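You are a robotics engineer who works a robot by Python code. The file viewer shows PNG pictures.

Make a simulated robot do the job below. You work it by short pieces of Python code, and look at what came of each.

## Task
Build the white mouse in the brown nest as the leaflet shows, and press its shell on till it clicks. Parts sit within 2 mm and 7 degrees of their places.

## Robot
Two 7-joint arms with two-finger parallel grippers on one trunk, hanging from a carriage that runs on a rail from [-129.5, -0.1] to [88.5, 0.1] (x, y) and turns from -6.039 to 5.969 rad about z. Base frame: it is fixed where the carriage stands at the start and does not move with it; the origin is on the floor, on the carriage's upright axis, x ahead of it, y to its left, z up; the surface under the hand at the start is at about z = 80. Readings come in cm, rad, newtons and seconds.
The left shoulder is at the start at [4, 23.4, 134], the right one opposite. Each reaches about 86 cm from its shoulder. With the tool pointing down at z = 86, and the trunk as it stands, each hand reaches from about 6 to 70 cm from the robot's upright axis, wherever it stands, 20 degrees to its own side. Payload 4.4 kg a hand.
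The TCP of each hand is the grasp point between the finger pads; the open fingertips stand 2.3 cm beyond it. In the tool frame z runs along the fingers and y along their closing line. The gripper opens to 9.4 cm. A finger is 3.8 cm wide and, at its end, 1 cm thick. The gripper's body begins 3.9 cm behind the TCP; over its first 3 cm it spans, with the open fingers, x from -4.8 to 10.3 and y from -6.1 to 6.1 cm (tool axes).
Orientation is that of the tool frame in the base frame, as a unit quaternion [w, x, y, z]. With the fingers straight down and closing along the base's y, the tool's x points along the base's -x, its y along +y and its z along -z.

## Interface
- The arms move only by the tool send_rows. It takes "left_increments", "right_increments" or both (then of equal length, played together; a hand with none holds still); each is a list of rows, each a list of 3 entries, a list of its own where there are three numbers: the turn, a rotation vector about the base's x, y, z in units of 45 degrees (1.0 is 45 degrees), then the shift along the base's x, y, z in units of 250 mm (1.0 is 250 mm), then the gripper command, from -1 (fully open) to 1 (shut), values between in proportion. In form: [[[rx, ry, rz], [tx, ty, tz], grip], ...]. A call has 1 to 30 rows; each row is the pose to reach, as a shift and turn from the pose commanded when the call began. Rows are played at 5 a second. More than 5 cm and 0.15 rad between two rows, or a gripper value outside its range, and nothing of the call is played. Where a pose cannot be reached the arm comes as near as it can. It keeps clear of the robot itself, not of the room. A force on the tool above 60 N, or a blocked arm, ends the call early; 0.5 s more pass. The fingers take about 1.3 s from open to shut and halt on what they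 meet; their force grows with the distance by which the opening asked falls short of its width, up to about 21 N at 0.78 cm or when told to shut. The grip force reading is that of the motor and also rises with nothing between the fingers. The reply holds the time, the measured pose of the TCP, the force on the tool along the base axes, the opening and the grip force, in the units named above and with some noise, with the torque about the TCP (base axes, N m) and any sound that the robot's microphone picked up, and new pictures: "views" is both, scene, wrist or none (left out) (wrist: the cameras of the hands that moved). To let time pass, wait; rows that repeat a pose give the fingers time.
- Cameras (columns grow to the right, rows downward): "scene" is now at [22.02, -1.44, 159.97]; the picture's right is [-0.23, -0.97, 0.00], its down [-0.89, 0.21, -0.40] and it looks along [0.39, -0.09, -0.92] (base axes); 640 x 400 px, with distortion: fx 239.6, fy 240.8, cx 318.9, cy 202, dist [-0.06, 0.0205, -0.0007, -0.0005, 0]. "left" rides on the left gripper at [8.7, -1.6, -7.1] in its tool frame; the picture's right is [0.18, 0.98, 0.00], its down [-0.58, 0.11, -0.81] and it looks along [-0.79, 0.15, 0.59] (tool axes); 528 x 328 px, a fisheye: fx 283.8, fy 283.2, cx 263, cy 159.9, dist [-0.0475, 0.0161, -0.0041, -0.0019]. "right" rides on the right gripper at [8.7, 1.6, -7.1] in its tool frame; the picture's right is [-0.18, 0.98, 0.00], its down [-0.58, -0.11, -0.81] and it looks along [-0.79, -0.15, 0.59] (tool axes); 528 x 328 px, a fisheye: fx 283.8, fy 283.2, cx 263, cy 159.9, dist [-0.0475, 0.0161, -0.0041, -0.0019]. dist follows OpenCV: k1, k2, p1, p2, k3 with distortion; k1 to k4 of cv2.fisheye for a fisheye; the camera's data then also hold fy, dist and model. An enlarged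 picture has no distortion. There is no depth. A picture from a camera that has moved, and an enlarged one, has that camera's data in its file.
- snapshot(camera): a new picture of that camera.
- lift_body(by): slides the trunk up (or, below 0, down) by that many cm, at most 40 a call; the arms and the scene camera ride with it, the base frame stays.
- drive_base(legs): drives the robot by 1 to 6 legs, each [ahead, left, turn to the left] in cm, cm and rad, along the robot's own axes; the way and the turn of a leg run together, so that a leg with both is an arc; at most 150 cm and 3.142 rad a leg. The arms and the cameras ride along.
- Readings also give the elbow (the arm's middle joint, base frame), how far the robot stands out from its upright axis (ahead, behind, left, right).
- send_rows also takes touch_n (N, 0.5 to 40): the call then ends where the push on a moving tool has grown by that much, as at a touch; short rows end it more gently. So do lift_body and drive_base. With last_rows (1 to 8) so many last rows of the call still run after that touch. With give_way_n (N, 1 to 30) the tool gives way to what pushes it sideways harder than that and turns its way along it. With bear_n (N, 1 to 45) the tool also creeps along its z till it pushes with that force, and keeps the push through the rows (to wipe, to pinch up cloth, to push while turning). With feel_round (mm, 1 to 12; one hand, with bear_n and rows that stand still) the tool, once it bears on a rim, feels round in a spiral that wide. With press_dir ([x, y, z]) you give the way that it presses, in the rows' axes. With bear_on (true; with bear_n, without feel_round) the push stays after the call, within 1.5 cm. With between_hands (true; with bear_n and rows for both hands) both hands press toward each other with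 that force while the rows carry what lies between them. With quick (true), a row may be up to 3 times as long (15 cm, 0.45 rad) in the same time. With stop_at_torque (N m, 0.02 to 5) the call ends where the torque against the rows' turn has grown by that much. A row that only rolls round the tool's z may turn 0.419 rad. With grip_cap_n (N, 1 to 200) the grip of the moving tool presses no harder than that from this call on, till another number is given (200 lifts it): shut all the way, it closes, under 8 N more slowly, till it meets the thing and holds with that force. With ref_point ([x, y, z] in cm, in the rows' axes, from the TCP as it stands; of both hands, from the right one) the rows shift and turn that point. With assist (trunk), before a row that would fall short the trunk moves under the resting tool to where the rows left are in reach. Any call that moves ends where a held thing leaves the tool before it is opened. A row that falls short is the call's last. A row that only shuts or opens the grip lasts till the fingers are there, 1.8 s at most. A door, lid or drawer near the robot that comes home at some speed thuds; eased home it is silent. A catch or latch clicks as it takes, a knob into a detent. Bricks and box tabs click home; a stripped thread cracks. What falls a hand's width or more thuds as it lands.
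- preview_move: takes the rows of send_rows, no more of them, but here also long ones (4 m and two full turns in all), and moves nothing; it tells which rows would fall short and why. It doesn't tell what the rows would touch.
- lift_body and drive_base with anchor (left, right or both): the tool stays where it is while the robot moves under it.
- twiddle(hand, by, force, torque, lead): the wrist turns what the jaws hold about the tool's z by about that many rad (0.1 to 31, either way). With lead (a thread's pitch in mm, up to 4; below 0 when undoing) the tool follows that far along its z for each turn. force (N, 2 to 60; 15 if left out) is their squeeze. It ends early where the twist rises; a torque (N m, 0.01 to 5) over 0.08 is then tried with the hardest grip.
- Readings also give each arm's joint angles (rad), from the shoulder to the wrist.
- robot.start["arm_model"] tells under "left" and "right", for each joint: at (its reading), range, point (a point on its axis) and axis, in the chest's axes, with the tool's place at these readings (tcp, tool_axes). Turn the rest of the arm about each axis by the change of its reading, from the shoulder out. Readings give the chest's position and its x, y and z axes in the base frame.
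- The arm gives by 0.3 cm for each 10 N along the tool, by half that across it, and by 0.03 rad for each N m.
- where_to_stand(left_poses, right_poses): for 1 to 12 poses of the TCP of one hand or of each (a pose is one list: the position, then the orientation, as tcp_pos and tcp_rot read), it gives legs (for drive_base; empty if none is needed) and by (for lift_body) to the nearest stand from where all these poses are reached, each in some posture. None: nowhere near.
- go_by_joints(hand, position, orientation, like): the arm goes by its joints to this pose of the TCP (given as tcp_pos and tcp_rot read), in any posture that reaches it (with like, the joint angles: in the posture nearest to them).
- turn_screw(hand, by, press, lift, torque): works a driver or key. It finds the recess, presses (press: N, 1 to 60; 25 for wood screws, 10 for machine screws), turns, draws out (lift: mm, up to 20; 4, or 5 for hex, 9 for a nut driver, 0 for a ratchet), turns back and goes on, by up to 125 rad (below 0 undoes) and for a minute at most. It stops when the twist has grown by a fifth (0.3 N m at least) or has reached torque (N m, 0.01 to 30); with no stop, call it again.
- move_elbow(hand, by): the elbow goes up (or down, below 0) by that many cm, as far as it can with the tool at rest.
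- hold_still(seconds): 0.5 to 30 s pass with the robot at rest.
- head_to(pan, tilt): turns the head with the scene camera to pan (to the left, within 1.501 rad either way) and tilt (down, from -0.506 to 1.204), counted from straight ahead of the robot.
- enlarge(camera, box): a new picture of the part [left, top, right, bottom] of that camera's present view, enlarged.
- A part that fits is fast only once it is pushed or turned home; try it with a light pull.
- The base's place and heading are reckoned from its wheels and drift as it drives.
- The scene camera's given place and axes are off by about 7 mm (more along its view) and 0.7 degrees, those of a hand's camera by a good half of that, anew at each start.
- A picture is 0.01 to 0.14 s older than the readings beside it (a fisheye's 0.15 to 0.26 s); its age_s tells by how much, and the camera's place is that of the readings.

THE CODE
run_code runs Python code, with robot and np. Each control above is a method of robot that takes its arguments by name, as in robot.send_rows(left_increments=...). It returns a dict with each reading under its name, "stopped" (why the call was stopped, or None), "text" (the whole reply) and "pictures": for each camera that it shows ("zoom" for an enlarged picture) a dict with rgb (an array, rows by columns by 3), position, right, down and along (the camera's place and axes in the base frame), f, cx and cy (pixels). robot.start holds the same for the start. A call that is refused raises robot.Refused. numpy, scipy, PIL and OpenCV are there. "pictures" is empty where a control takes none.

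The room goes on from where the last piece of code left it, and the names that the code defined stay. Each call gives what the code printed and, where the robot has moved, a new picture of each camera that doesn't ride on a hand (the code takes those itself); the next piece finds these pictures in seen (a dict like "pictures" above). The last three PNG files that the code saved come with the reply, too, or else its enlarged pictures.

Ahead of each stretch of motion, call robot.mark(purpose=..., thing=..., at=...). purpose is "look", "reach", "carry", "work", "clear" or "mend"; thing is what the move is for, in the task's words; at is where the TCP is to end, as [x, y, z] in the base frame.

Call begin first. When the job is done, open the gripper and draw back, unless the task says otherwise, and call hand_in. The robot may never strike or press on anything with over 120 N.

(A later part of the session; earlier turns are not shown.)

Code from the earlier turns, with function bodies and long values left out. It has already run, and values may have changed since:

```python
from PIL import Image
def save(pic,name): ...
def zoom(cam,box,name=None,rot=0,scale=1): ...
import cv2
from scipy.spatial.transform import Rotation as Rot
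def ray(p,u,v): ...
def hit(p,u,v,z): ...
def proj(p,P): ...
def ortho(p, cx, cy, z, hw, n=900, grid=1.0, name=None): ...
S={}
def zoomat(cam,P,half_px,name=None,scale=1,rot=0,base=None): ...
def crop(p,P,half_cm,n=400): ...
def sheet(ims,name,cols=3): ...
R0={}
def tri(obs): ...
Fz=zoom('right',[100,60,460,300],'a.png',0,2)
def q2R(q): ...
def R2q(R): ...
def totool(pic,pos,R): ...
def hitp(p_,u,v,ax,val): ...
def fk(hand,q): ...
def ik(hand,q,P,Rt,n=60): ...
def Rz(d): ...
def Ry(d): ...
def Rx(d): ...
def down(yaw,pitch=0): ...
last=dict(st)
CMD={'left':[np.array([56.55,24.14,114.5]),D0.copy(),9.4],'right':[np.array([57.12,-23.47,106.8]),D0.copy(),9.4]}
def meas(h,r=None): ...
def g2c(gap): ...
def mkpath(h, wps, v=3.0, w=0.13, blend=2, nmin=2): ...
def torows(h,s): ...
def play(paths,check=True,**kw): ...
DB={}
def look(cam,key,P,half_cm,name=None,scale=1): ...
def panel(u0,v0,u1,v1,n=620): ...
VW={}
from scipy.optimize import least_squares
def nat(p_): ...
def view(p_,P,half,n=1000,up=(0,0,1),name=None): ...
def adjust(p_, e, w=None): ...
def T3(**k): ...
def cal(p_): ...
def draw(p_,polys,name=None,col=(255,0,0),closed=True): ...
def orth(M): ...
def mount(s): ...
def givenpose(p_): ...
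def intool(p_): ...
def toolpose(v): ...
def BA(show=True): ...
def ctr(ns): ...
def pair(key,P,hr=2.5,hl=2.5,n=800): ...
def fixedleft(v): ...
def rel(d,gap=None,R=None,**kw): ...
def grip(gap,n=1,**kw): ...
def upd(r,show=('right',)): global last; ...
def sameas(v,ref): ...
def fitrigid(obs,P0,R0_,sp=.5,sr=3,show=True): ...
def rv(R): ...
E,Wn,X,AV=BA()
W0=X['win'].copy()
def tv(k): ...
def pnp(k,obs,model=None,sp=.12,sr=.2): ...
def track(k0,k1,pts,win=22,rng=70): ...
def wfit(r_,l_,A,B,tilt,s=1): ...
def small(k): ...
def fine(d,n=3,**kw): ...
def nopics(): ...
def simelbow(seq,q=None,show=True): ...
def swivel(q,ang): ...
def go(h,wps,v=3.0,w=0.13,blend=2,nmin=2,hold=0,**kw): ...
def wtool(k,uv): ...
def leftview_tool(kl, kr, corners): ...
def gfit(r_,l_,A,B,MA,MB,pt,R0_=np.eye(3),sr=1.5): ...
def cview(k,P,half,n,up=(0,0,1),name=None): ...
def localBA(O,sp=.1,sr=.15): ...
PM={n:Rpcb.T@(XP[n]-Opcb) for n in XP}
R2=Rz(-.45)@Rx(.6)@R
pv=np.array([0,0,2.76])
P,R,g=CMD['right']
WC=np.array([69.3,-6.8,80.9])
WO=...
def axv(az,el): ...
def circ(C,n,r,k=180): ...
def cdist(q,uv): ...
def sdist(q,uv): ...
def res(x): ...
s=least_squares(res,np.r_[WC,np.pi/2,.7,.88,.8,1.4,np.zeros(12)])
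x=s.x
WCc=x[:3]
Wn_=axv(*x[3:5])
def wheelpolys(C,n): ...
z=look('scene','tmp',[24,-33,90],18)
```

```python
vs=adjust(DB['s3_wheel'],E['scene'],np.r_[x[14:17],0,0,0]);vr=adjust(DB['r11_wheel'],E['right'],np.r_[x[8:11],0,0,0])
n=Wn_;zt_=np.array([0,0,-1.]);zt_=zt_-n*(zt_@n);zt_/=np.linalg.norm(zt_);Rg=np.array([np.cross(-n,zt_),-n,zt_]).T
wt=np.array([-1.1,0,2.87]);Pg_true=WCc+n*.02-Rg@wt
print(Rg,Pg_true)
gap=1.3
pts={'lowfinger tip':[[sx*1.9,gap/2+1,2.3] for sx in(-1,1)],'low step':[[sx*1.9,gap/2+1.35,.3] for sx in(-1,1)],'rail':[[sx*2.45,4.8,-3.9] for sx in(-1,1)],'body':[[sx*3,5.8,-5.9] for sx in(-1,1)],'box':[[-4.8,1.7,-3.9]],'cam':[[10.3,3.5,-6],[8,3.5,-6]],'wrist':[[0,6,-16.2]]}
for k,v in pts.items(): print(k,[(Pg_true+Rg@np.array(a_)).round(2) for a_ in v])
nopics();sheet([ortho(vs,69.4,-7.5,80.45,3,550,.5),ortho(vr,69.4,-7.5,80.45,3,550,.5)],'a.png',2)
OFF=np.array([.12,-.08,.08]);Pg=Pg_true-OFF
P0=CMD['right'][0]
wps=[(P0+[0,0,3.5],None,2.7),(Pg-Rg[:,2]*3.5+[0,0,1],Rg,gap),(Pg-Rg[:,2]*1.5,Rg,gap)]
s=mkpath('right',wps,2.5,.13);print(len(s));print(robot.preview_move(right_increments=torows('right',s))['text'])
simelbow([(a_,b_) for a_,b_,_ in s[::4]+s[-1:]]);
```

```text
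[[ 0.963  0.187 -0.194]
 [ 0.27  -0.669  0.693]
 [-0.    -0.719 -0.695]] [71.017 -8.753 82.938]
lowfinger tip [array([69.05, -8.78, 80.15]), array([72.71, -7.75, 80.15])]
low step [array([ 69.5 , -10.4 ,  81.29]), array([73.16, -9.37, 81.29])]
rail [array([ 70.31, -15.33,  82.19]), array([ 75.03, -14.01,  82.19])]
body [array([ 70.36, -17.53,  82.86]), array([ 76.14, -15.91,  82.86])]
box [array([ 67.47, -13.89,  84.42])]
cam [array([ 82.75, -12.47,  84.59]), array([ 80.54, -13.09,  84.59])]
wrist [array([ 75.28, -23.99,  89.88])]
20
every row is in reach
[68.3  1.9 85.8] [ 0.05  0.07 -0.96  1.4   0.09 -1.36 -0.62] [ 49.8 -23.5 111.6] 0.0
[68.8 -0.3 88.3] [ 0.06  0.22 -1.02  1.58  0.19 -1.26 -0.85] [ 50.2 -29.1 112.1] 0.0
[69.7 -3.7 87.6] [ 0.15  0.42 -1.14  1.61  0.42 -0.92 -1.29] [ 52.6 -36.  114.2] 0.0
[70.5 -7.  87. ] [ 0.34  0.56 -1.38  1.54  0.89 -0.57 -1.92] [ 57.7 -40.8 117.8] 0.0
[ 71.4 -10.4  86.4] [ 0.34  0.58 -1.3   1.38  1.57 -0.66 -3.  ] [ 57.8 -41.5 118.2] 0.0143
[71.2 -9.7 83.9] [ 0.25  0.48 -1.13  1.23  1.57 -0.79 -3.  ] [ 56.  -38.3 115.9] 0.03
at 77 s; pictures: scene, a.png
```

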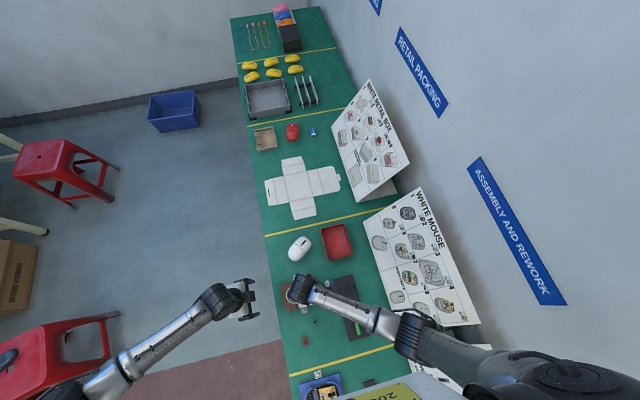

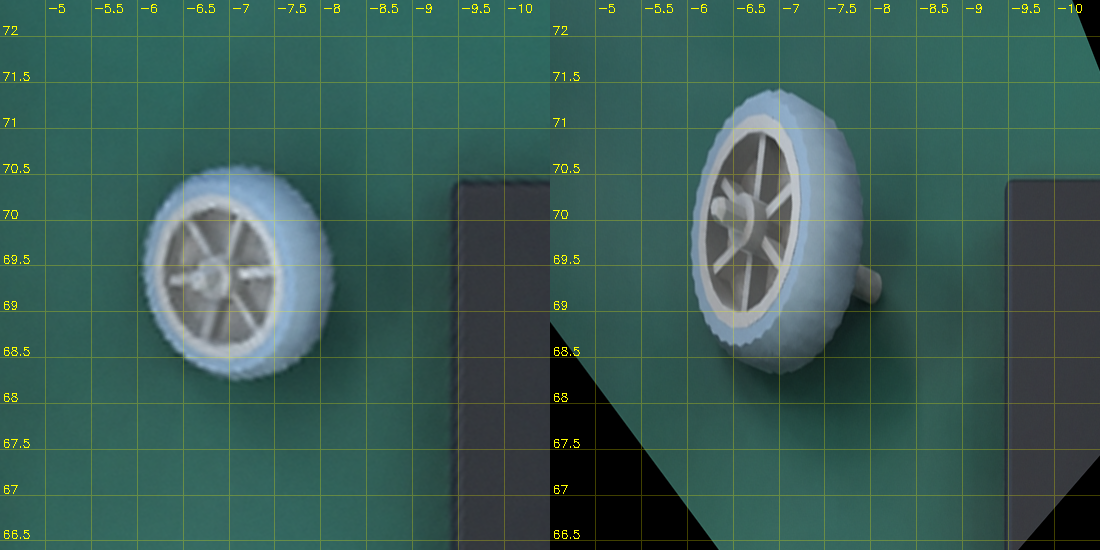

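```python
def wgrip(th,el,xw=-1.2,zw=2.87):
    n_=axv(x[3],np.radians(el));z_=np.array([0,0,-1.]);z_=z_-n_*(z_@n_);z_/=np.linalg.norm(z_)
    R=np.array([np.cross(-n_,z_),-n_,z_]).T@Ry(th)
    up=-zt_   # in the wheel's plane
    G=WCc+Wn_*.02+(Rot.from_rotvec(-Wn_*np.radians(th)).as_matrix()@up)*.85
    return G-R@[xw,0,zw-.85],R
C=np.array(last['chest position'])
for th,el in[(0,46),(0,40),(15,46),(15,40),(25,40),(35,40)]:
    P,R=wgrip(th,el);low=min((P+R@[sx*1.9,1.65,2.3])[2] for sx in(-1,1))
    s=mkpath('right',[(P0+[0,0,3.5],None,2.7),(P-R[:,2]*3+[0,0,.5],R,gap),(P,R,gap)],2.5,.13)
    for sw in(0,.3,.6):
        q=swivel(last['right_joint angles'],sw);els=[];qs=[]
        for a_,b_,_ in s:
            q,e=ik('right',q,a_-C,b_,40);els.append(fk('right',q)[2][3]+C);qs.append(q)
        print(th,el,sw,'low',round(low,2),q.round(2),'minq7',np.min(qs,0)[6].round(2),'elbow',els[-1].round(0),'miny',np.min(els,0)[1].round(1),round(e,4))
```

```text
0 46 0 low 80.15 [ 0.25  0.45 -1.14  1.18  1.58 -0.78 -3.  ] minq7 -3.0 elbow [ 56. -37. 115.] miny -41.4 0.03
0 46 0.3 low 80.15 [ 0.25  0.44 -1.13  1.18  1.57 -0.78 -3.  ] minq7 -3.0 elbow [ 56. -37. 115.] miny -40.2 0.03
0 46 0.6 low 80.15 [ 0.25  0.44 -1.13  1.18  1.57 -0.79 -3.  ] minq7 -3.0 elbow [ 56. -37. 115.] miny -39.3 0.03
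0 40 0 low 80.26 [ 0.42  0.5  -1.47  1.25  1.58 -0.59 -3.  ] minq7 -3.0 elbow [ 61. -39. 118.] miny -41.4 0.0291
0 40 0.3 low 80.26 [ 0.41  0.49 -1.44  1.25  1.56 -0.6  -3.  ] minq7 -3.0 elbow [ 60. -38. 118.] miny -39.8 0.0292
0 40 0.6 low 80.26 [ 0.4   0.49 -1.43  1.25  1.55 -0.61 -3.  ] minq7 -3.0 elbow [ 60. -38. 118.] miny -39.4 0.0292
15 46 0 low 80.01 [ 0.66  0.5  -2.04  1.29  0.61  0.17 -1.78] minq7 -1.8 elbow [ 66. -39. 121.] miny -42.9 0.0
15 46 0.3 low 80.01 [ 0.8   0.41 -2.34  1.29  1.26  0.32 -2.24] minq7 -2.45 elbow [ 70. -36. 123.] miny -43.3 0.0
15 46 0.6 low 80.01 [ 0.13  0.5  -1.08  1.29  1.57 -0.5  -3.  ] minq7 -3.0 elbow [ 52. -39. 115.] miny -42.8 0.03
15 40 0 low 80.11 [ 0.62  0.53 -1.94  1.35  0.66 -0.02 -1.92] minq7 -1.93 elbow [ 65. -40. 121.] miny -43.1 0.0
15 40 0.3 low 80.11 [ 0.53  0.55 -1.79  1.35  1.39 -0.1  -2.75] minq7 -2.75 elbow [ 63. -40. 120.] miny -43.3 0.0
15 40 0.6 low 80.11 [ 0.25  0.54 -1.31  1.35  1.33 -0.37 -3.  ] minq7 -3.0 elbow [ 55. -40. 117.] miny -40.9 0.0003
25 40 0 low 80.0 [ 0.35  0.58 -1.57  1.38 -0.   -0.06 -1.55] minq7 -1.55 elbow [ 57. -41. 118.] miny -43.9 0.0
25 40 0.3 low 80.0 [ 0.32  0.58 -1.52  1.38  0.4  -0.07 -1.98] minq7 -1.98 elbow [ 57. -41. 118.] miny -43.7 0.0
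25 40 0.6 low 80.0 [ 0.25  0.57 -1.42  1.38  0.89 -0.11 -2.53] minq7 -2.53 elbow [ 55. -41. 117.] miny -42.8 0.0
35 40 0 low 79.88 [ 0.08  0.54 -1.22  1.38 -0.61 -0.04 -1.21] minq7 -1.21 elbow [ 50. -40. 116.] miny -43.0 0.0
35 40 0.3 low 79.88 [ 0.07  0.54 -1.19  1.38 -0.2  -0.03 -1.64] minq7 -1.64 elbow [ 50. -40. 116.] miny -42.4 0.0
35 40 0.6 low 79.88 [ 0.05  0.53 -1.17  1.38  0.2  -0.03 -2.06] minq7 -2.06 elbow [ 49. -40. 115.] miny -41.8 0.0
at 77 s; pictures: none, as the robot has not moved
```

```python
n_=axv(x[3],np.radians(44));z_=np.array([0,0,-1.]);z_=z_-n_*(z_@n_);z_/=np.linalg.norm(z_)
Rg=np.array([np.cross(n_,z_),n_,z_]).T
wt=np.array([1.3,0,2.85]);G=WCc+Wn_*.02-zt_*.85;Pg_true=G-Rg@(wt-[0,0,.85])
pts={'lowfinger tip':[[sx*1.9,-gap/2-1,2.3] for sx in(-1,1)],'low step':[[sx*1.9,-gap/2-1.35,.3] for sx in(-1,1)],'rail':[[sx*2.45,-4.8,-3.9] for sx in(-1,1)],'body':[[sx*3,-5.8,-5.9] for sx in(-1,1)],'box':[[-4.8,-1.7,-3.9]],'cam':[[10.3,0,-6],[8,0,-6]],'wrist':[[0,-6,-16.2]]}
for k,v in pts.items(): print(k,[(Pg_true+Rg@np.array(a_)).round(2) for a_ in v])
Pg=Pg_true-OFF
wps=[(P0+[0,0,3.5],None,2.7),(Pg-Rg[:,2]*3.5+[0,0,1],Rg,gap),(Pg-Rg[:,2]*1.3,Rg,gap)]
s=mkpath('right',wps+[(Pg,Rg,gap),(Pg+[0,0,5],Rg,gap),([68,-.8,88],down(-90),gap)],2.5,.13)
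simelbow([(a_,b_) for a_,b_,_ in s[::3]+s[-1:]])
print(robot.preview_move(right_increments=torows('right',s[::2]+s[-1:]))['text'])
print(tri([(cal(S['all']|{'cam':'scene','t':0.0}),*proj(S['all'],[69.5,-14.6,80])[0]),(adjust(Fz,E['right']),643/2,112/2)]))
nopics();z=look('left','tmp',[66.5,-13.5,81],5);save(view(z,[66.5,-13.5,81],4,600),'a.png')
```

```text
lowfinger tip [array([72.91, -7.73, 80.17]), array([69.25, -8.75, 80.17])]
low step [array([73.35, -9.31, 81.37]), array([ 69.69, -10.34,  81.37])]
rail [array([ 75.21, -13.91,  82.44]), array([ 70.49, -15.23,  82.44])]
body [array([ 76.31, -15.79,  83.19]), array([ 70.53, -17.41,  83.19])]
box [array([ 76.87, -11.13,  84.6 ])]
cam [array([ 62.4 , -15.43,  87.29]), array([ 64.61, -14.81,  87.29])]
wrist [array([ 75.39, -23.63,  90.46])]
[68.3  1.9 85.8] [ 0.05  0.07 -0.96  1.4   0.09 -1.36 -0.62] [ 49.8 -23.5 111.6] 0.0
[68.8  0.1 88.3] [ 0.01  0.1  -0.85  1.52  0.2  -1.44 -0.56] [ 48.7 -25.  111.6] 0.0
[69.7 -3.3 87.7] [-0.03  0.12 -0.64  1.5   0.41 -1.42 -0.48] [ 47.4 -26.1 111.6] 0.0
[70.6 -6.7 87.1] [-0.07  0.12 -0.44  1.46  0.63 -1.4  -0.4 ] [ 46.3 -26.7 111.6] 0.0
[ 71.5 -10.   86.5] [-0.1   0.11 -0.25  1.38  0.82 -1.4  -0.32] [ 45.6 -26.8 111.6] 0.0
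[71.1 -8.8 83.9] [-0.08  0.07 -0.22  1.25  0.85 -1.32 -0.34] [ 46.2 -25.2 111.5] 0.0
[70.9 -8.  87.9] [-0.16  0.05 -0.21  1.47  0.77 -1.37 -0.11] [ 43.1 -24.8 111.6] 0.0
[70.2 -6.5 87.9] [-0.25 -0.06 -0.16  1.57  0.53 -1.29  0.25] [ 39.9 -20.9 112.1] 0.0
[69.6 -4.9 87.9] [-0.32 -0.2  -0.11  1.62  0.23 -1.23  0.59] [ 37.7 -15.6 113.2] 0.0
[69.  -3.4 88. ] [-0.35 -0.37 -0.05  1.63 -0.09 -1.19  0.92] [ 37.   -9.7 115.3] 0.0
[68.4 -1.8 88. ] [-0.35 -0.4  -0.13  1.59 -0.34 -1.22  1.43] [ 37.3  -8.4 115.7] 0.0
[68.  -0.8 88. ] [-0.32 -0.4  -0.2   1.54 -0.46 -1.3   1.77] [ 38.3  -8.2 115.6] 0.0
[68.  -0.8 88. ] [-0.32 -0.4  -0.2   1.54 -0.46 -1.3   1.77] [ 38.3  -8.2 115.6] 0.0
every row is in reach
(array([ 65.536, -15.437,  81.865]), [1.522, 1.522])
at 77 s; pictures: scene, a.png
```

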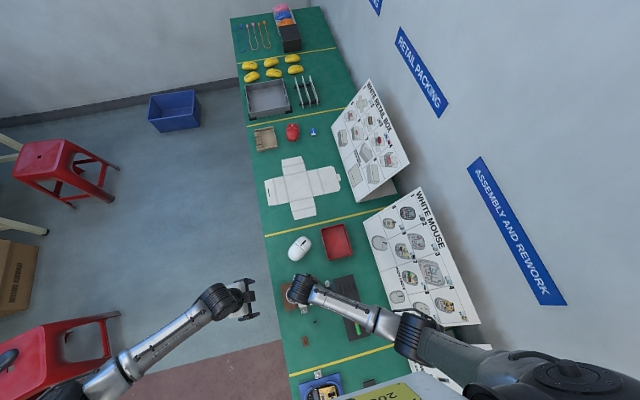

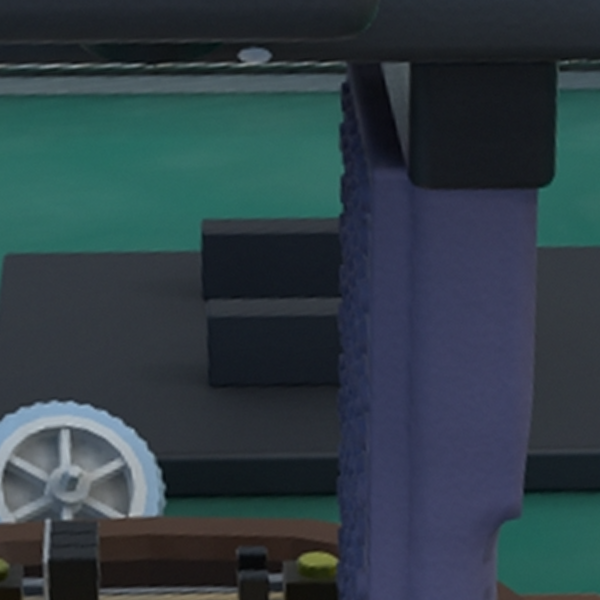

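```python
robot.mark(purpose='reach',thing='scroll wheel',at=list(Pg))
r=go('right',wps,v=2.5,hold=2)
nopics();pair('30',WCc-zt_*.6,2.6,2.8,900);
```

```text
EXTRA {'right_mean force': [0.03, -0.44, -0.43]}
right t 80.4 pos [71.42 -9.39 83.91] err [0.1  0.04 0.08] [ 0.4 -0.2 -0. ] F [0.6, 0.4, -0.5] T [-0.03, 0.03, 0.0] gap 1.26 gf 0.1 elb [46.63, -25.82, 111.67] chest z 149.02
at 80 s; pictures: scene, a.png, b.png
```

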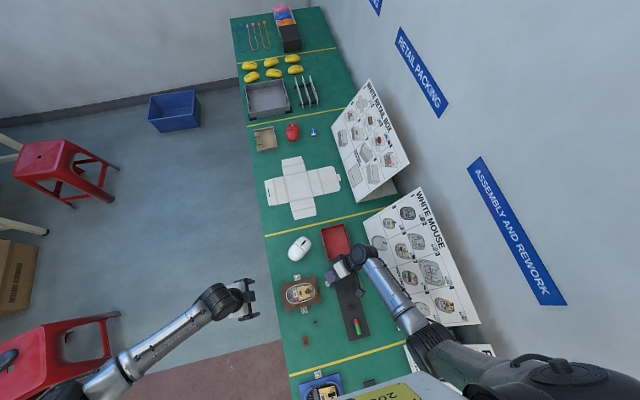

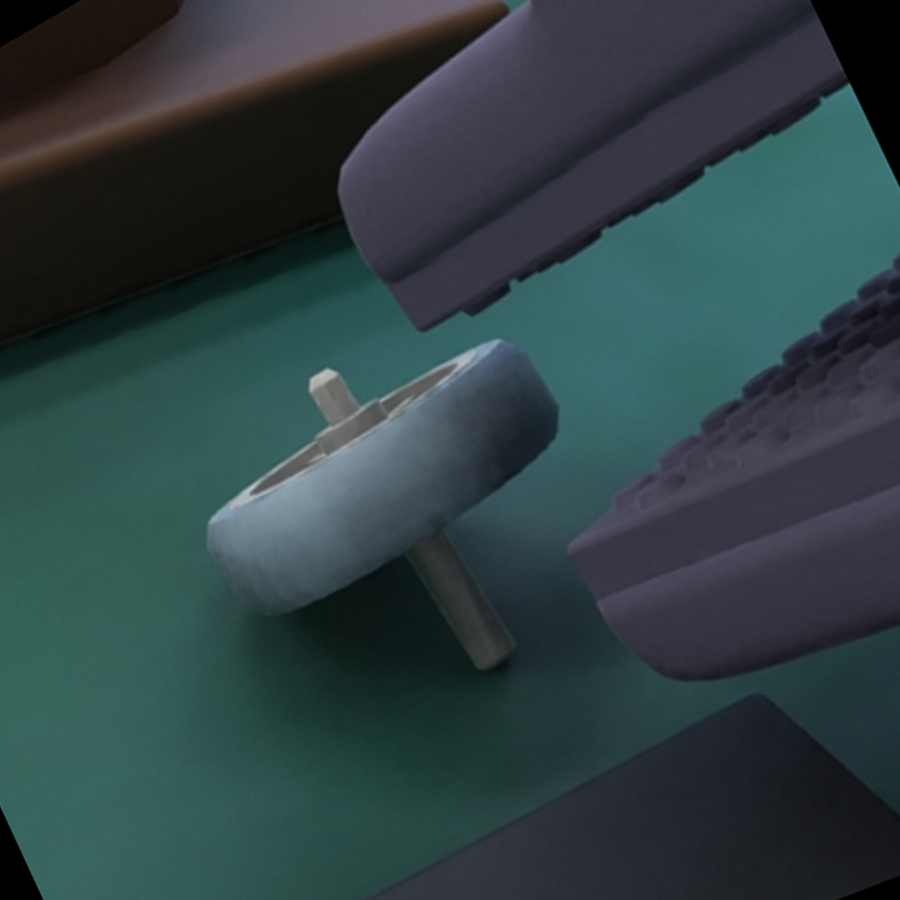

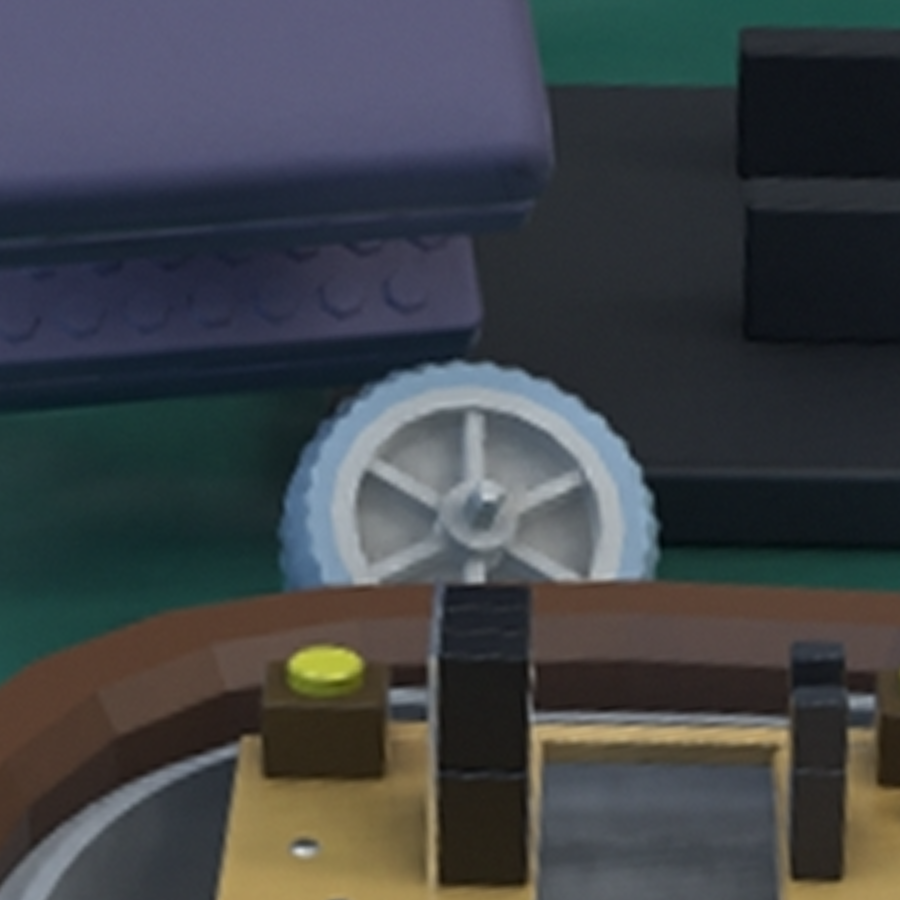

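```python
rt=tv('r30');lt=leftview_tool('l30','r30',[((483,325),[1.866,-.71,2.3]),((530,222),[1.866,.71,2.3])])
print(proj(rt,[[1.866,.71,2.3],[1.866,-.71,2.3]]))
def res(y):
    Cw=y[:3];n=np.array([y[3],1,y[4]]);n/=np.linalg.norm(n)
    return np.r_[proj(rt,Cw+n*y[6])[0]-(322,374),proj(rt,Cw-n*y[7])[0]-(495,658),sdist(proj(rt,circ(Cw+n*.33,n,y[5])),[(231,508),(476,350),(300,449),(400,420)]),proj(lt,Cw+n*y[6])[0]-(489,492),sdist(proj(lt,circ(Cw+n*.33,n,y[5])),[(476,386),(333,510),(621,525)]),proj(rt,Cw+n*y[8])[0]-(350,419)]
s=least_squares(res,[1.3,0,4.15,0,0,.89,.76,1.31,.45]);y=s.x;print(y,s.fun.round(1))
nw=np.array([y[3],1,y[4]]);nw/=np.linalg.norm(nw);Cw=y[:3]
def wheelpolys(C,n): return [circ(C+n*.33,n,1.07),circ(C-n*.33,n,1.07),(circ(C,n,1.16),(0,255,0)),np.array([C+n*y[6],C-n*y[7]]),circ(C-n*y[7],n,.135),circ(C+n*.7,n,.1),circ(C+n*y[8],n,.23)]
nopics();im=draw(rt,wheelpolys(Cw,nw));Image.fromarray(im[280:720,160:640]).resize((960,880)).save('a.png')
```

```text
left shift px [-4.749  4.487]
[[418.717 332.957]
 [563.634 548.838]]
[ 1.322  0.044  4.105 -0.011 -0.062  0.904  0.728  1.365  0.401] [ 1.1 -0.4  2.1 -1.3  2.6  2.  -0.3  0.8  1.4 -0.1  3.  -0.9 -5.   0.7 -0.5]
at 80 s; pictures: a.png
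```

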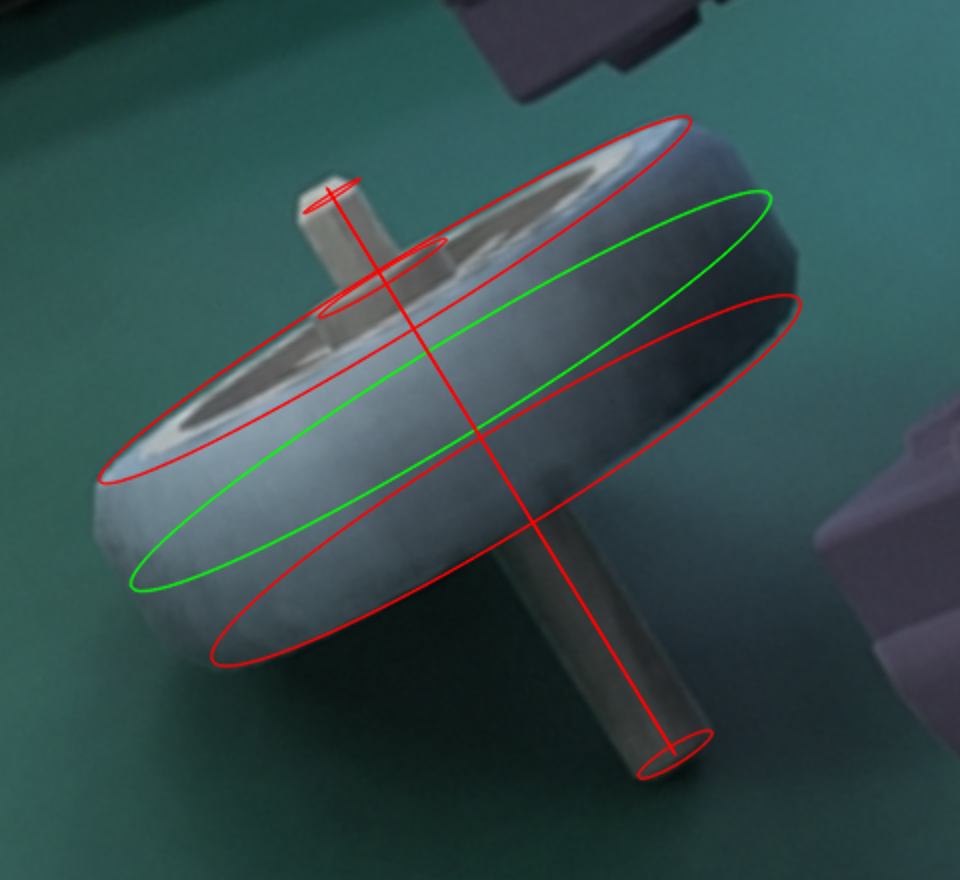

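```python
P,R,g=CMD['right']
r=go('right',[(P+R@[0,0,1.22],None,None)],v=.6,hold=1)
r=grip(0,3,grip_cap_n=12)
nopics();pair('31',WCc-zt_*.6,2.6,2.8,900);small('31')
```

```text
right t 81.8 pos [71.21 -8.7  83.06] err [ 0.12 -0.09  0.11] [ 0.3 -0.3 -0. ] F [-0.1, 0.4, 0.5] T [0.0, 0.0, 0.01] gap 1.26 gf 0.0 elb [46.59, -25.56, 111.37] chest z 149.02
EXTRA {'right_mean force': [-0.08, 0.1, 0.51]}
right t 83.4 pos [71.19 -8.68 83.07] err [ 0.1  -0.07  0.12] [ 0.3 -0.3 -0. ] F [-0.3, 0.7, 0.1] T [0.01, -0.01, 0.01] gap 0.59 gf 13.0 elb [46.59, -25.56, 111.37] chest z 149.02
at 83 s; pictures: scene, a.png
```

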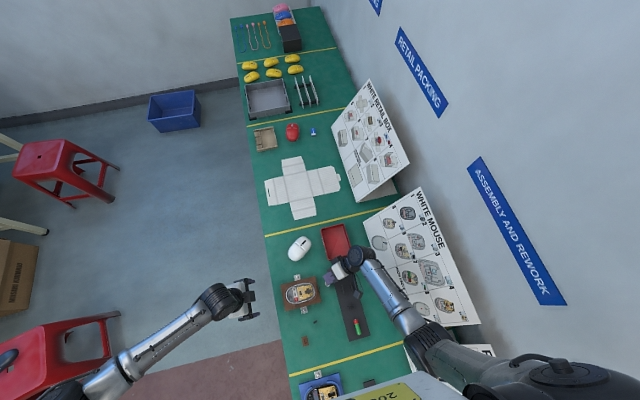

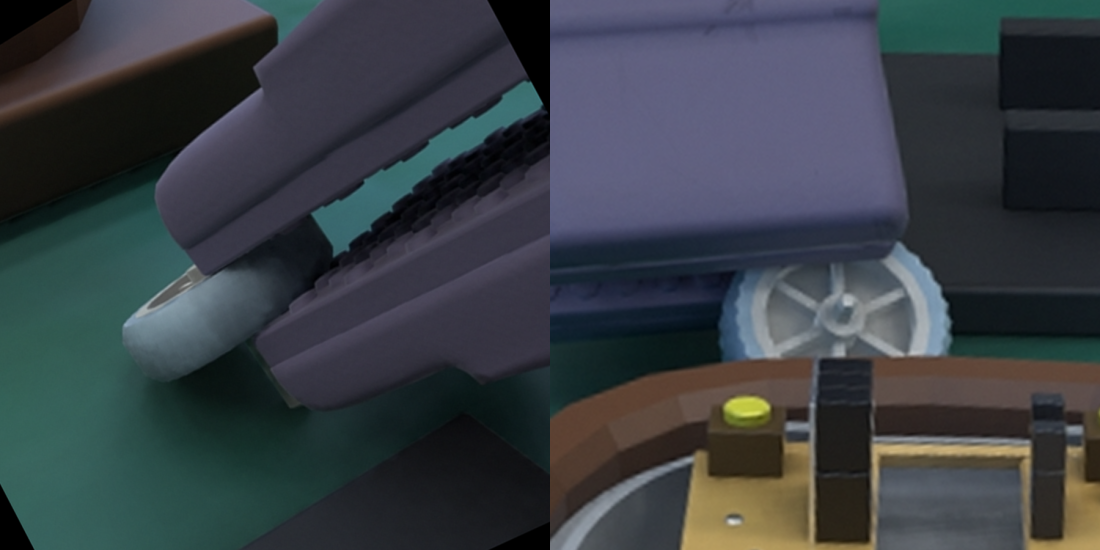

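```python
nopics();Image.fromarray(VW['l31']['rgb'][200:650,200:700]).resize((1000,900),Image.BICUBIC).save('c.png')
wt=np.array([1.32,0,2.88]);Rp=down(-90);OFFN=np.array([.13,-.05,.03])
AX=np.array([0,-2.9,1.51])
Pp=W0+AX+[-.33,0,1.5]-Rp@wt-OFFN
robot.mark(purpose='carry',thing='scroll wheel',at=list(Pp+[0,0,-1.5]))
P0=CMD['right'][0]
r=go('right',[(P0+[0,-.5,5],None,None),(Pp+[0,0,1.8],Rp,None),(Pp,Rp,None)],v=2.5,hold=2);print(last['right_joint angles'])
pair('32',W0+[0,-1.8,1.8],3.8,3.2,1000);
```

```text
EXTRA {'right_mean force': [0.36, -0.03, -0.39]}
right t 89.0 pos [67.97 -0.76 87.64] err [ 0.01 -0.06  0.18] [ 0.  -0.2  0.3] F [0.5, -0.5, 0.8] T [-0.01, -0.01, 0.01] gap 0.59 gf 12.9 elb [40.9, -16.66, 112.57] chest z 148.99
[-0.218, -0.145, -0.492, 1.518, -0.234, -1.391, 2.068]
at 89 s; pictures: scene, c.png, a.png, b.png
```

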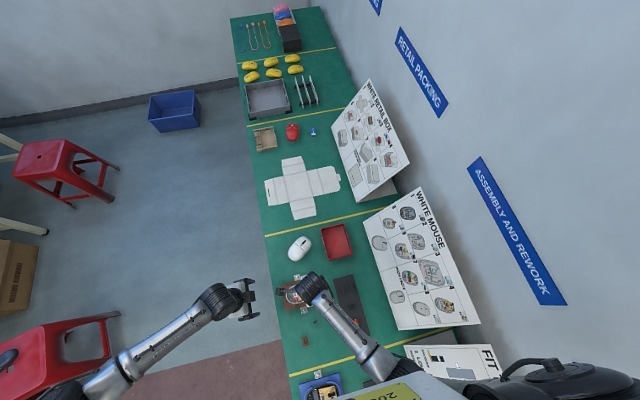

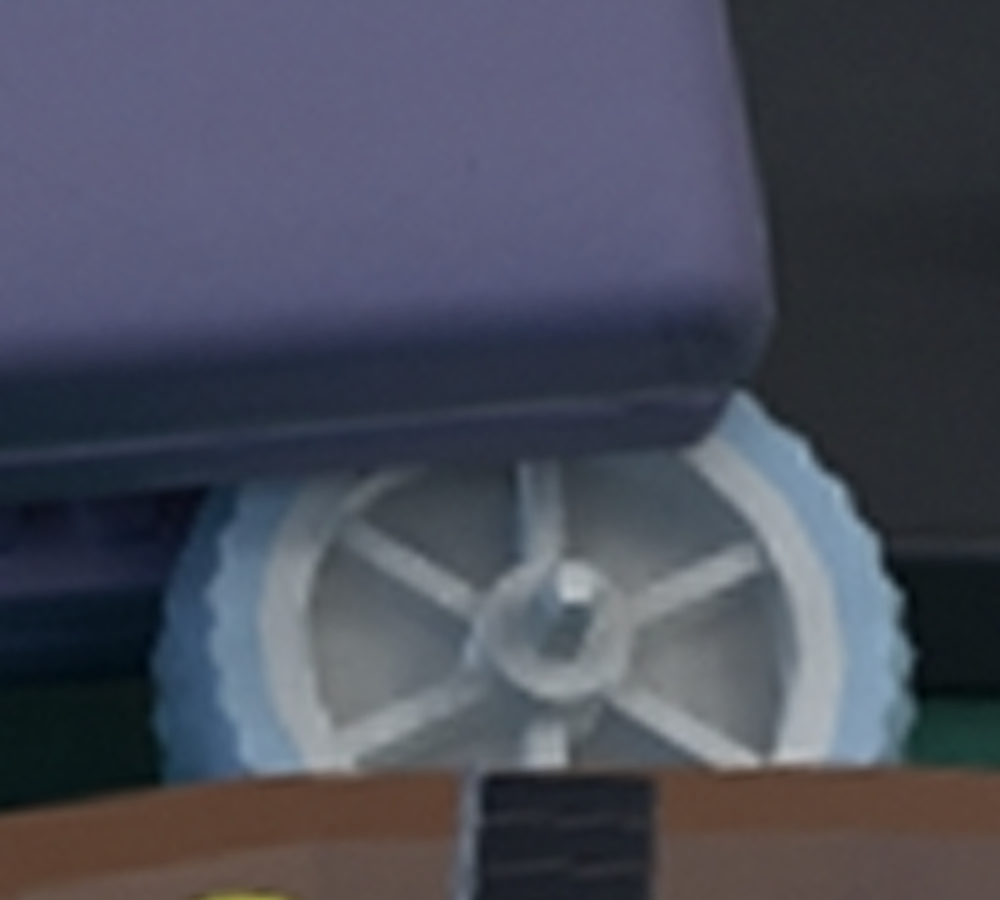

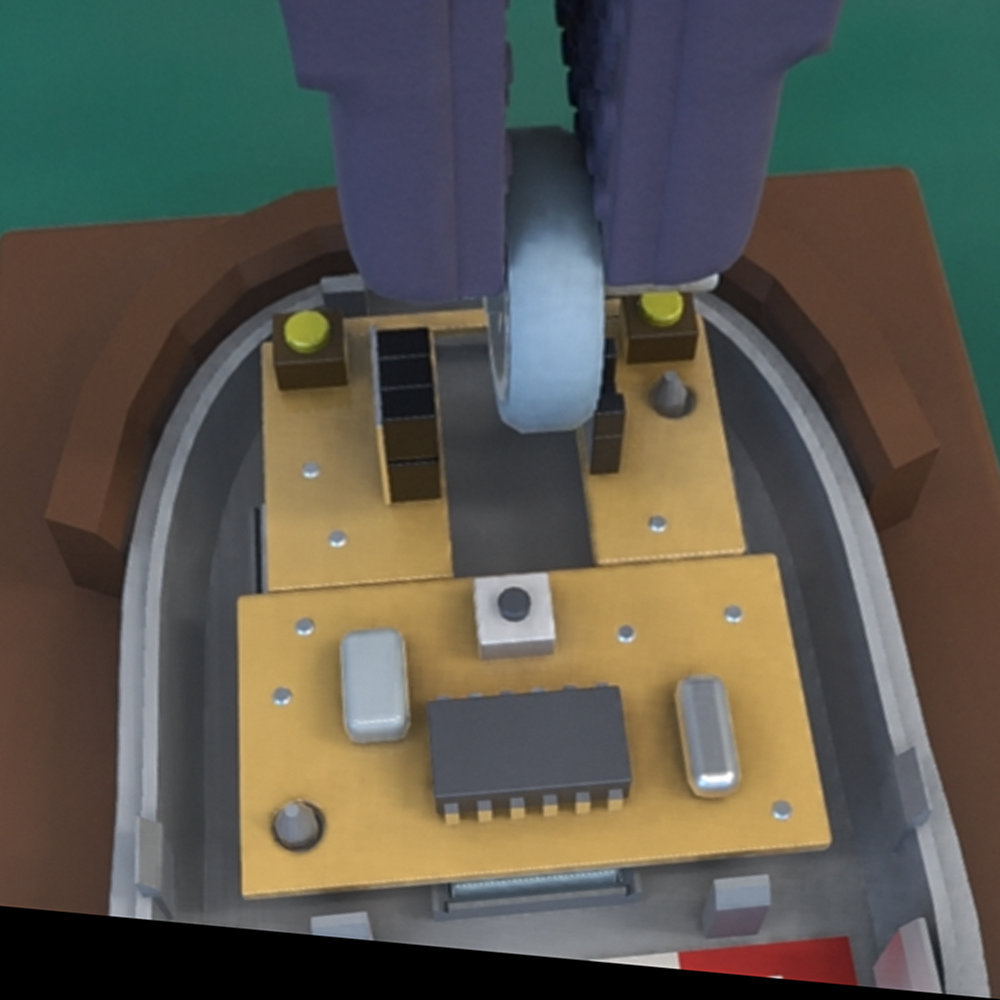

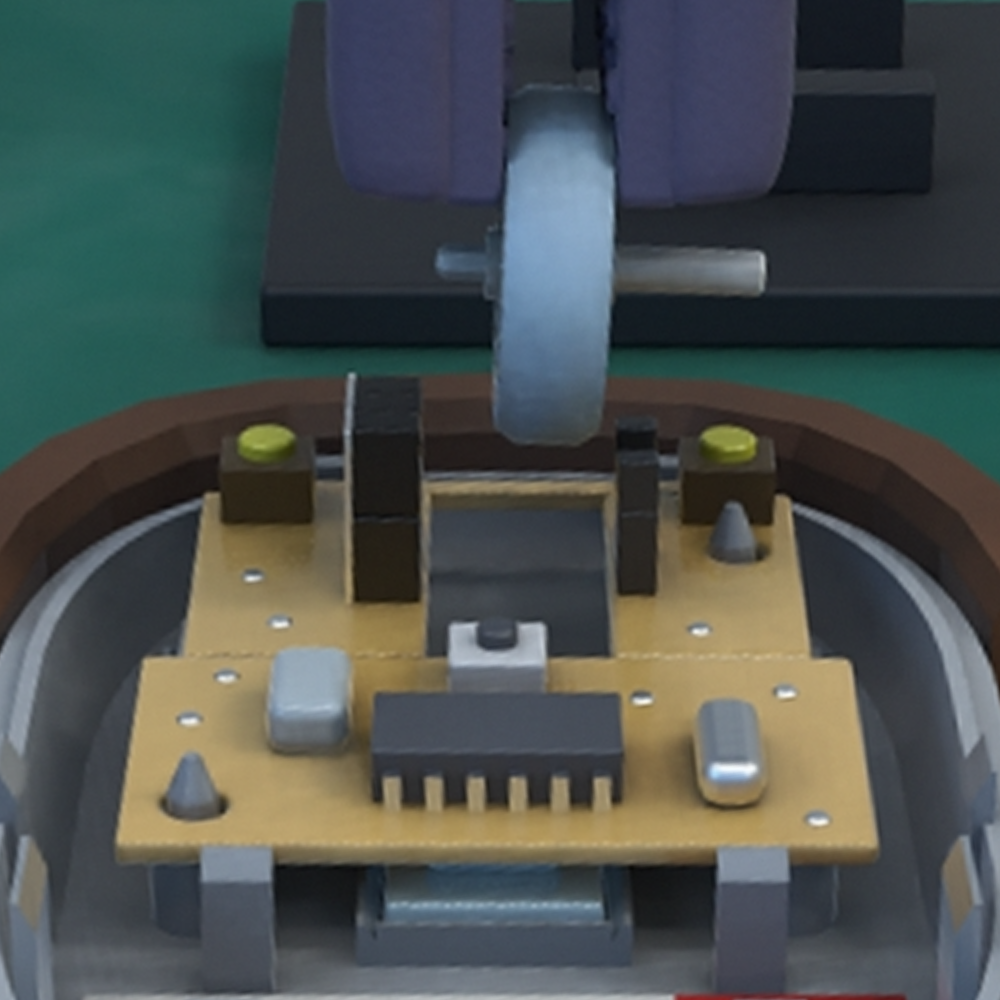

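```python
PMw={n:PM[n]+[0,0,.77] for n in PM}
for n_,v_ in dict(d1=(-1.9,.6),d2=(-1.8,-1.1),d3=(-.9,-1.0),d4=(-1.3,-2.0),d5=(1.9,-.7),d6=(1.7,-1.3),d7=(1.4,-2.1),d8=(1.6,-2.8)).items(): PMw[n_]=np.array([*v_,.785])
PMw['swM']=np.array([-1.54,-3.93,1.27]);PMw['swP']=np.array([1.56,-3.93,1.27])
ro32=dict(d1=(782,809),d2=(733,614),d3=(626,633),d4=(658,523),d5=(282,695),d6=(305,627),d7=(337,539),d8=(310,469),swM=(661,303),swP=(307,328),btn=(514,600))
lo32=dict(d1=(818,819),d2=(785,691),d3=(642,698),d4=(699,629),d5=(189,719),d6=(227,676),d7=(280,622),d8=(253,575),swM=(728,438),swP=(266,437),btn=(497,627))
r_=pnp('r32',ro32,PMw);l_=pnp('l32',lo32,PMw)
def wheelfit(r_,l_,A,B):
    def res(y):
        Cw=W0+y[:3];n=np.array([1,y[3],y[4]]);n/=np.linalg.norm(n);r=[y[3]/.02*1.5,(y[5]-1.19)/.02,(y[6]-.76)/.02,(y[7]-1.35)/.02]
        tire=lambda v:proj(v,np.r_[circ(Cw,n,y[5]),circ(Cw+n*.33,n,1.07),circ(Cw-n*.33,n,1.07)])
        for v,O in((r_,A),(l_,B)):
            for k,uv in O.items():
                if k=='tip': r+=list(proj(v,Cw+n*y[6])[0]-uv)
                elif k=='end': r+=list(proj(v,Cw-n*y[7])[0]-uv)
                elif k[0]=='a': r+=list(sdist(proj(v,np.r_[circ(Cw,n,.135),circ(Cw-n*y[7],n,.135)]),uv))
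                else: r+=list(sdist(tire(v),uv))
        return np.array(r)
    s=least_squares(res,[-.33,-2.9,2.5,0,0,1.19,.76,1.35]);print('wheel',s.x,s.fun.round(1))
    P,R=toolpose(r_);print('in tool',R.T@(W0+s.x[:3]-P),'off',P-CMD['right'][0],rv(R@CMD['right'][1].T));return s.x
yw=wheelfit(r_,l_,dict(t1=(545,126),t2=(548,432),a1=(705,290),t3=(604,350)),dict(tip=(437,261),end=(766,272),t1=(560,85),t2=(550,446),t3=(611,340),t4=(496,370)))
for a_,b_ in[((503,292),(503,203)),((607,284),(614,204))]: print('finger',tri([(r_,*a_),(l_,*b_)])[0]-W0)
for nm,a_,b_ in[('encT top in',(435,415),(420,431)),('encN top in',(428,327),(420,377)),('encT seam',(438,459),(419,516)),('encT foot',(440,497),(419,600)),('forkT top',(624,410),(657,459)),('forkT seam',(622,435),(657,514)),('forkT foot',(619,472),(656,593))]: print(nm,tri([(r_,*a_),(l_,*b_)])[0]-W0,hitp(l_,*b_,1,W0[1]+(-2.4 if 'encT' in nm else -3.4 if 'encN' in nm else -2.52))-W0)
for uv in[(403,329),(405,355),(407,387),(410,417)]: print(hit(r_,*uv,W0[2]+1.97)-W0)
lt=leftview_tool('l31','r31',[((200+712/2,200+445/2),[1.866,.375,2.3])]);print('hub in tool',hitp(lt,200+555/2,200+630/2,1,.40))
```

```text
r32 pnp res [-0.1  0.4  0.8 -0.8  0.2  0.1  0.1 -0.1  0.1  0.4 -0.1 -1.1  0.6 -1.3  1.  -0.2 -1.4  0.1 -1.2  0.9 -0.   1.4] [ 0.039 -0.017 -0.109] [0.014 0.027 0.213]
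l32 pnp res [ 0.3 -0.3  0.8 -0.1  0.  -0.2  1.1 -0.7  0.2 -0.3 -0.4 -0.3 -0.4 -1.3  0.4 -0.4 -1.8  1.2 -0.3  1.3  0.   1.2] [-0.104 -0.111  0.032] [0.177 0.031 0.203]
wheel [-0.391 -3.043  2.871 -0.04   0.017  1.166  0.782  1.333] [-3.  -1.2  1.1 -0.8 -0.9  0.5 -2.3  3.6  0.3  0.3  0.3 -0.1 -0.5  0.4  2.4  4.5]
in tool [ 1.275 -0.009  2.929] off [ 0.077 -0.152 -0.061] [ 0.08 -0.2   0.4 ]
finger [-0.027 -2.458  3.517]
finger [-0.749 -2.458  3.518]
encT top in [ 0.506 -2.489  1.947] [ 0.496 -2.4    1.986]
encN top in [ 0.51  -3.342  1.965] [ 0.511 -3.4    1.941]
encT seam [ 0.509 -2.433  1.375] [ 0.505 -2.4    1.39 ]
encT foot [ 0.512 -2.421  0.782] [ 0.508 -2.4    0.792]
forkT top [-1.022 -2.542  1.731] [-1.024 -2.52   1.741]
forkT seam [-1.03  -2.552  1.339] [-1.03  -2.52   1.353]
forkT foot [-1.034 -2.53   0.785] [-1.033 -2.52   0.789]
[ 0.716 -3.337  1.97 ]
[ 0.715 -3.076  1.97 ]
[ 0.719 -2.761  1.97 ]
[ 0.713 -2.472  1.97 ]
left shift px [-18.598   9.245]
hub in tool [1.265 0.4   2.872]
at 89 s; pictures: none, as the robot has not moved
```

```python
P,R,g=CMD['right'];P=P+[.045,.125,0]
r=play({'right':[(P+[0,0,-z],R,g) for z in(.15,.5,.85,.85,.85,.85)]},touch_n=4)
nopics();pair('33',W0+[0,-2.3,1.5],2.9,2.6,1000);
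```

```text
EXTRA {'right_mean force': [0.04, -0.06, -0.3]}
right t 90.4 pos [68.06 -0.5  86.7 ] err [0.05 0.08 0.09] [ 0.2 -0.2  0.3] F [-0.3, 0.0, 0.9] T [0.01, 0.01, -0.03] gap 0.59 gf 12.9 elb [41.22, -16.3, 112.24] chest z 148.99
at 90 s; pictures: scene, a.png, b.png
```

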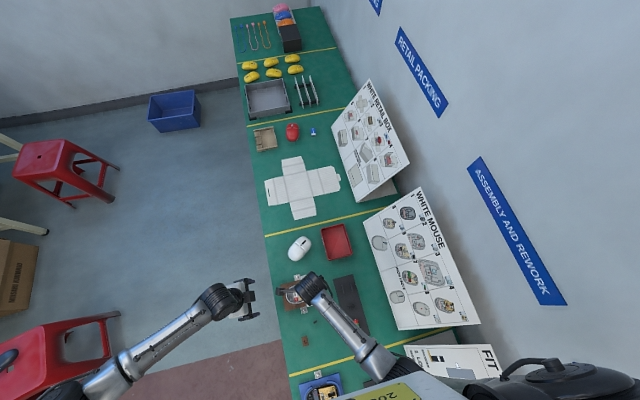

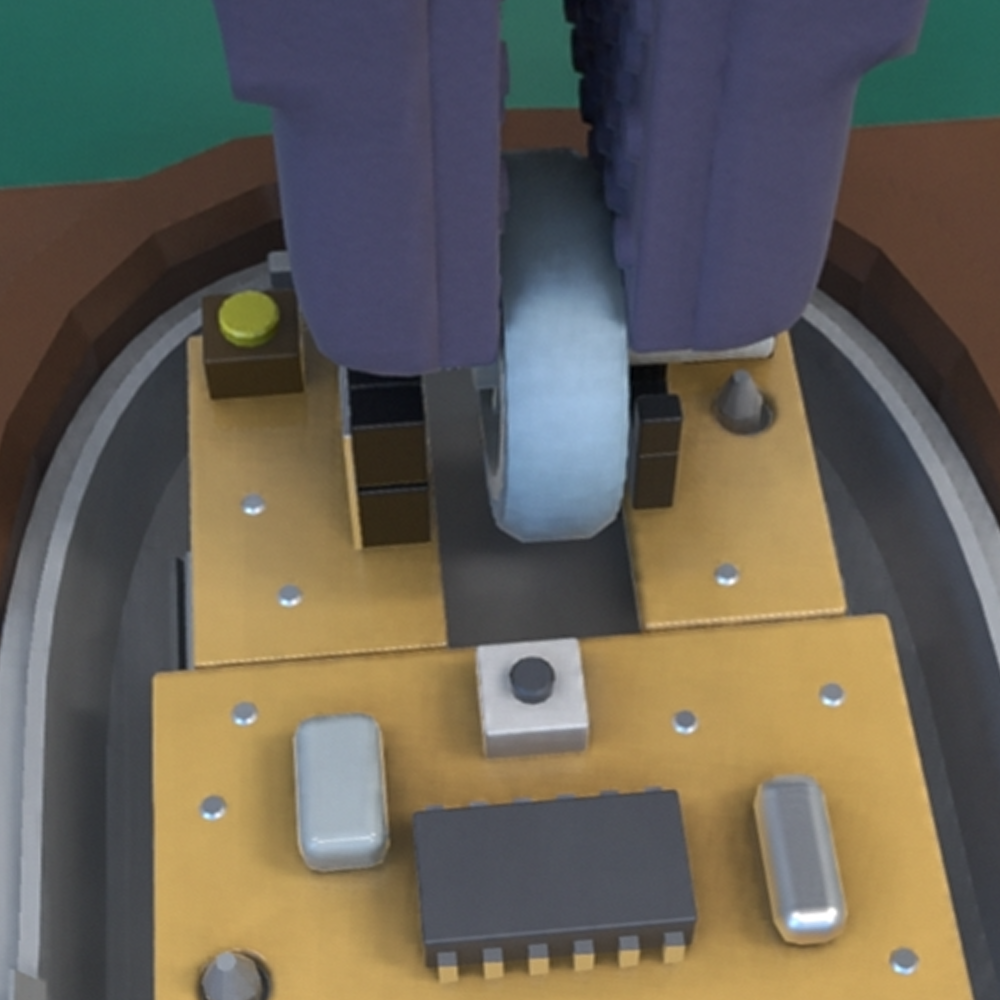

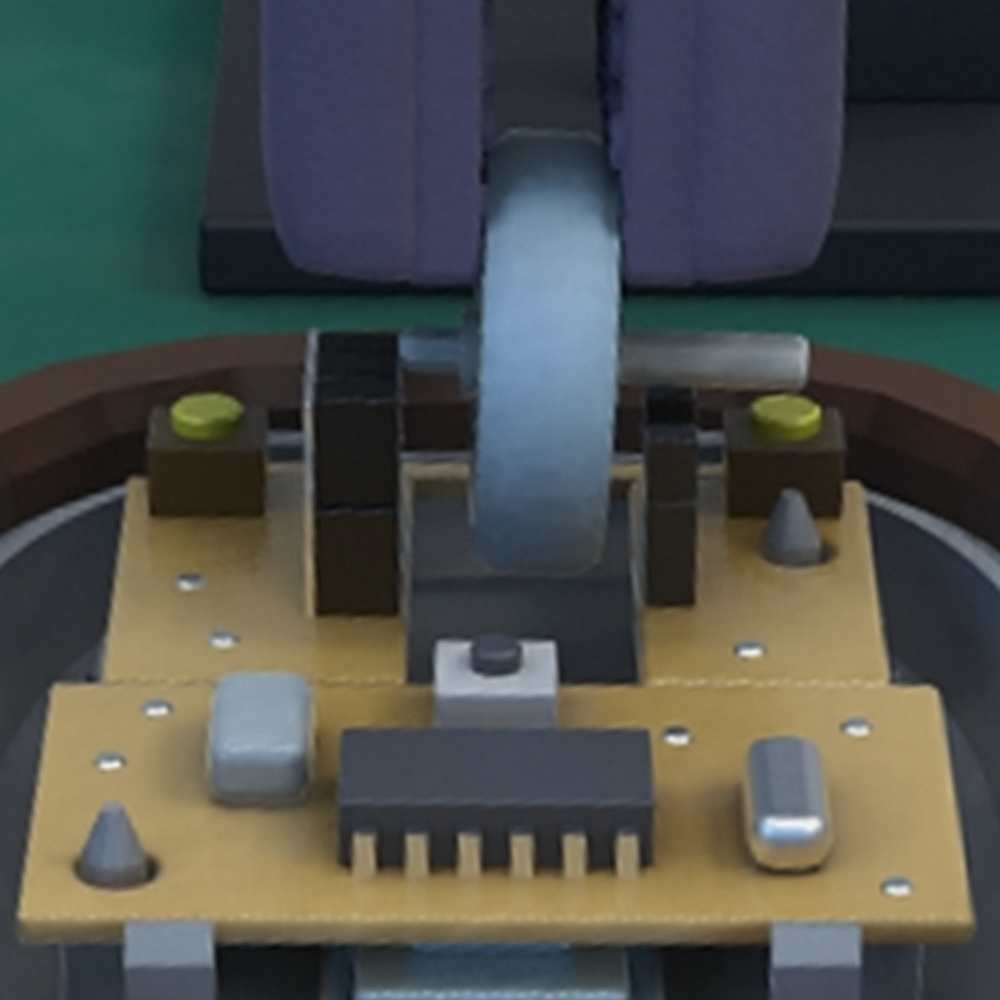

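```python
ro33=dict(d1=(904,961),d2=(832,695),d3=(685,721),d4=(727,574),d5=(213,807),d6=(245,713),d7=(290,596),d8=(253,504),swP=(249,314),btn=(532,674))
lo33=dict(d1=(897,886),d2=(857,728),d3=(677,737),d4=(749,650),d5=(109,762),d6=(157,709),d7=(223,640),d8=(190,581),swM=(787,410),swP=(208,409),btn=(497,647))
r_=pnp('r33',ro33,PMw);l_=pnp('l33',lo33,PMw)
yw=wheelfit(r_,l_,dict(t1=(545,149),t2=(560,542),a1=(755,357),t3=(628,450)),dict(tip=(400,350),end=(809,362),t1=(552,129),t2=(540,577),t3=(613,450),t4=(472,490)))
for a_,b_ in[((497,363),(481,286)),((632,352),(620,285))]: print('finger',tri([(r_,*a_),(l_,*b_)])[0]-W0)
P,R=toolpose(r_);print(P+R@[1.27,0,2.9]-W0)
```

```text
r33 pnp res [-0.1 -0.4  0.2 -0.8  0.3  0.4 -0.2 -0.3  0.3 -0.1 -0.1 -0.1 -0.  -1.4  0.9 -0.9 -1.3  1.2 -0.2  2.3] [ 0.065 -0.005 -0.162] [-0.018  0.039  0.21 ]
l33 pnp res [ 0.6  1.5  0.8 -0.7  0.4 -1.2  1.8 -1.2  0.5 -0.4 -0.4 -1.3  0.4 -1.1  0.9  0.1 -2.6  1.7 -1.2  1.2 -1.4  1.4] [-0.189 -0.116  0.013] [0.136 0.005 0.355]
wheel [-0.242 -2.91   2.034  0.011  0.037  1.163  0.745  1.369] [ 0.8 -1.4 -0.7  1.   1.2  0.4  0.6  0.  -0.2 -1.  -0.3  0.4 -0.7 -1.   0.2  0.6]
in tool [1.296 0.026 2.913] off [ 0.146 -0.165 -0.065] [ 0.08 -0.23  0.43]
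finger [ 0.088 -2.354  2.638]
finger [-0.639 -2.342  2.655]
[-0.267 -2.936  2.047]
at 90 s; pictures: none, as the robot has not moved
```

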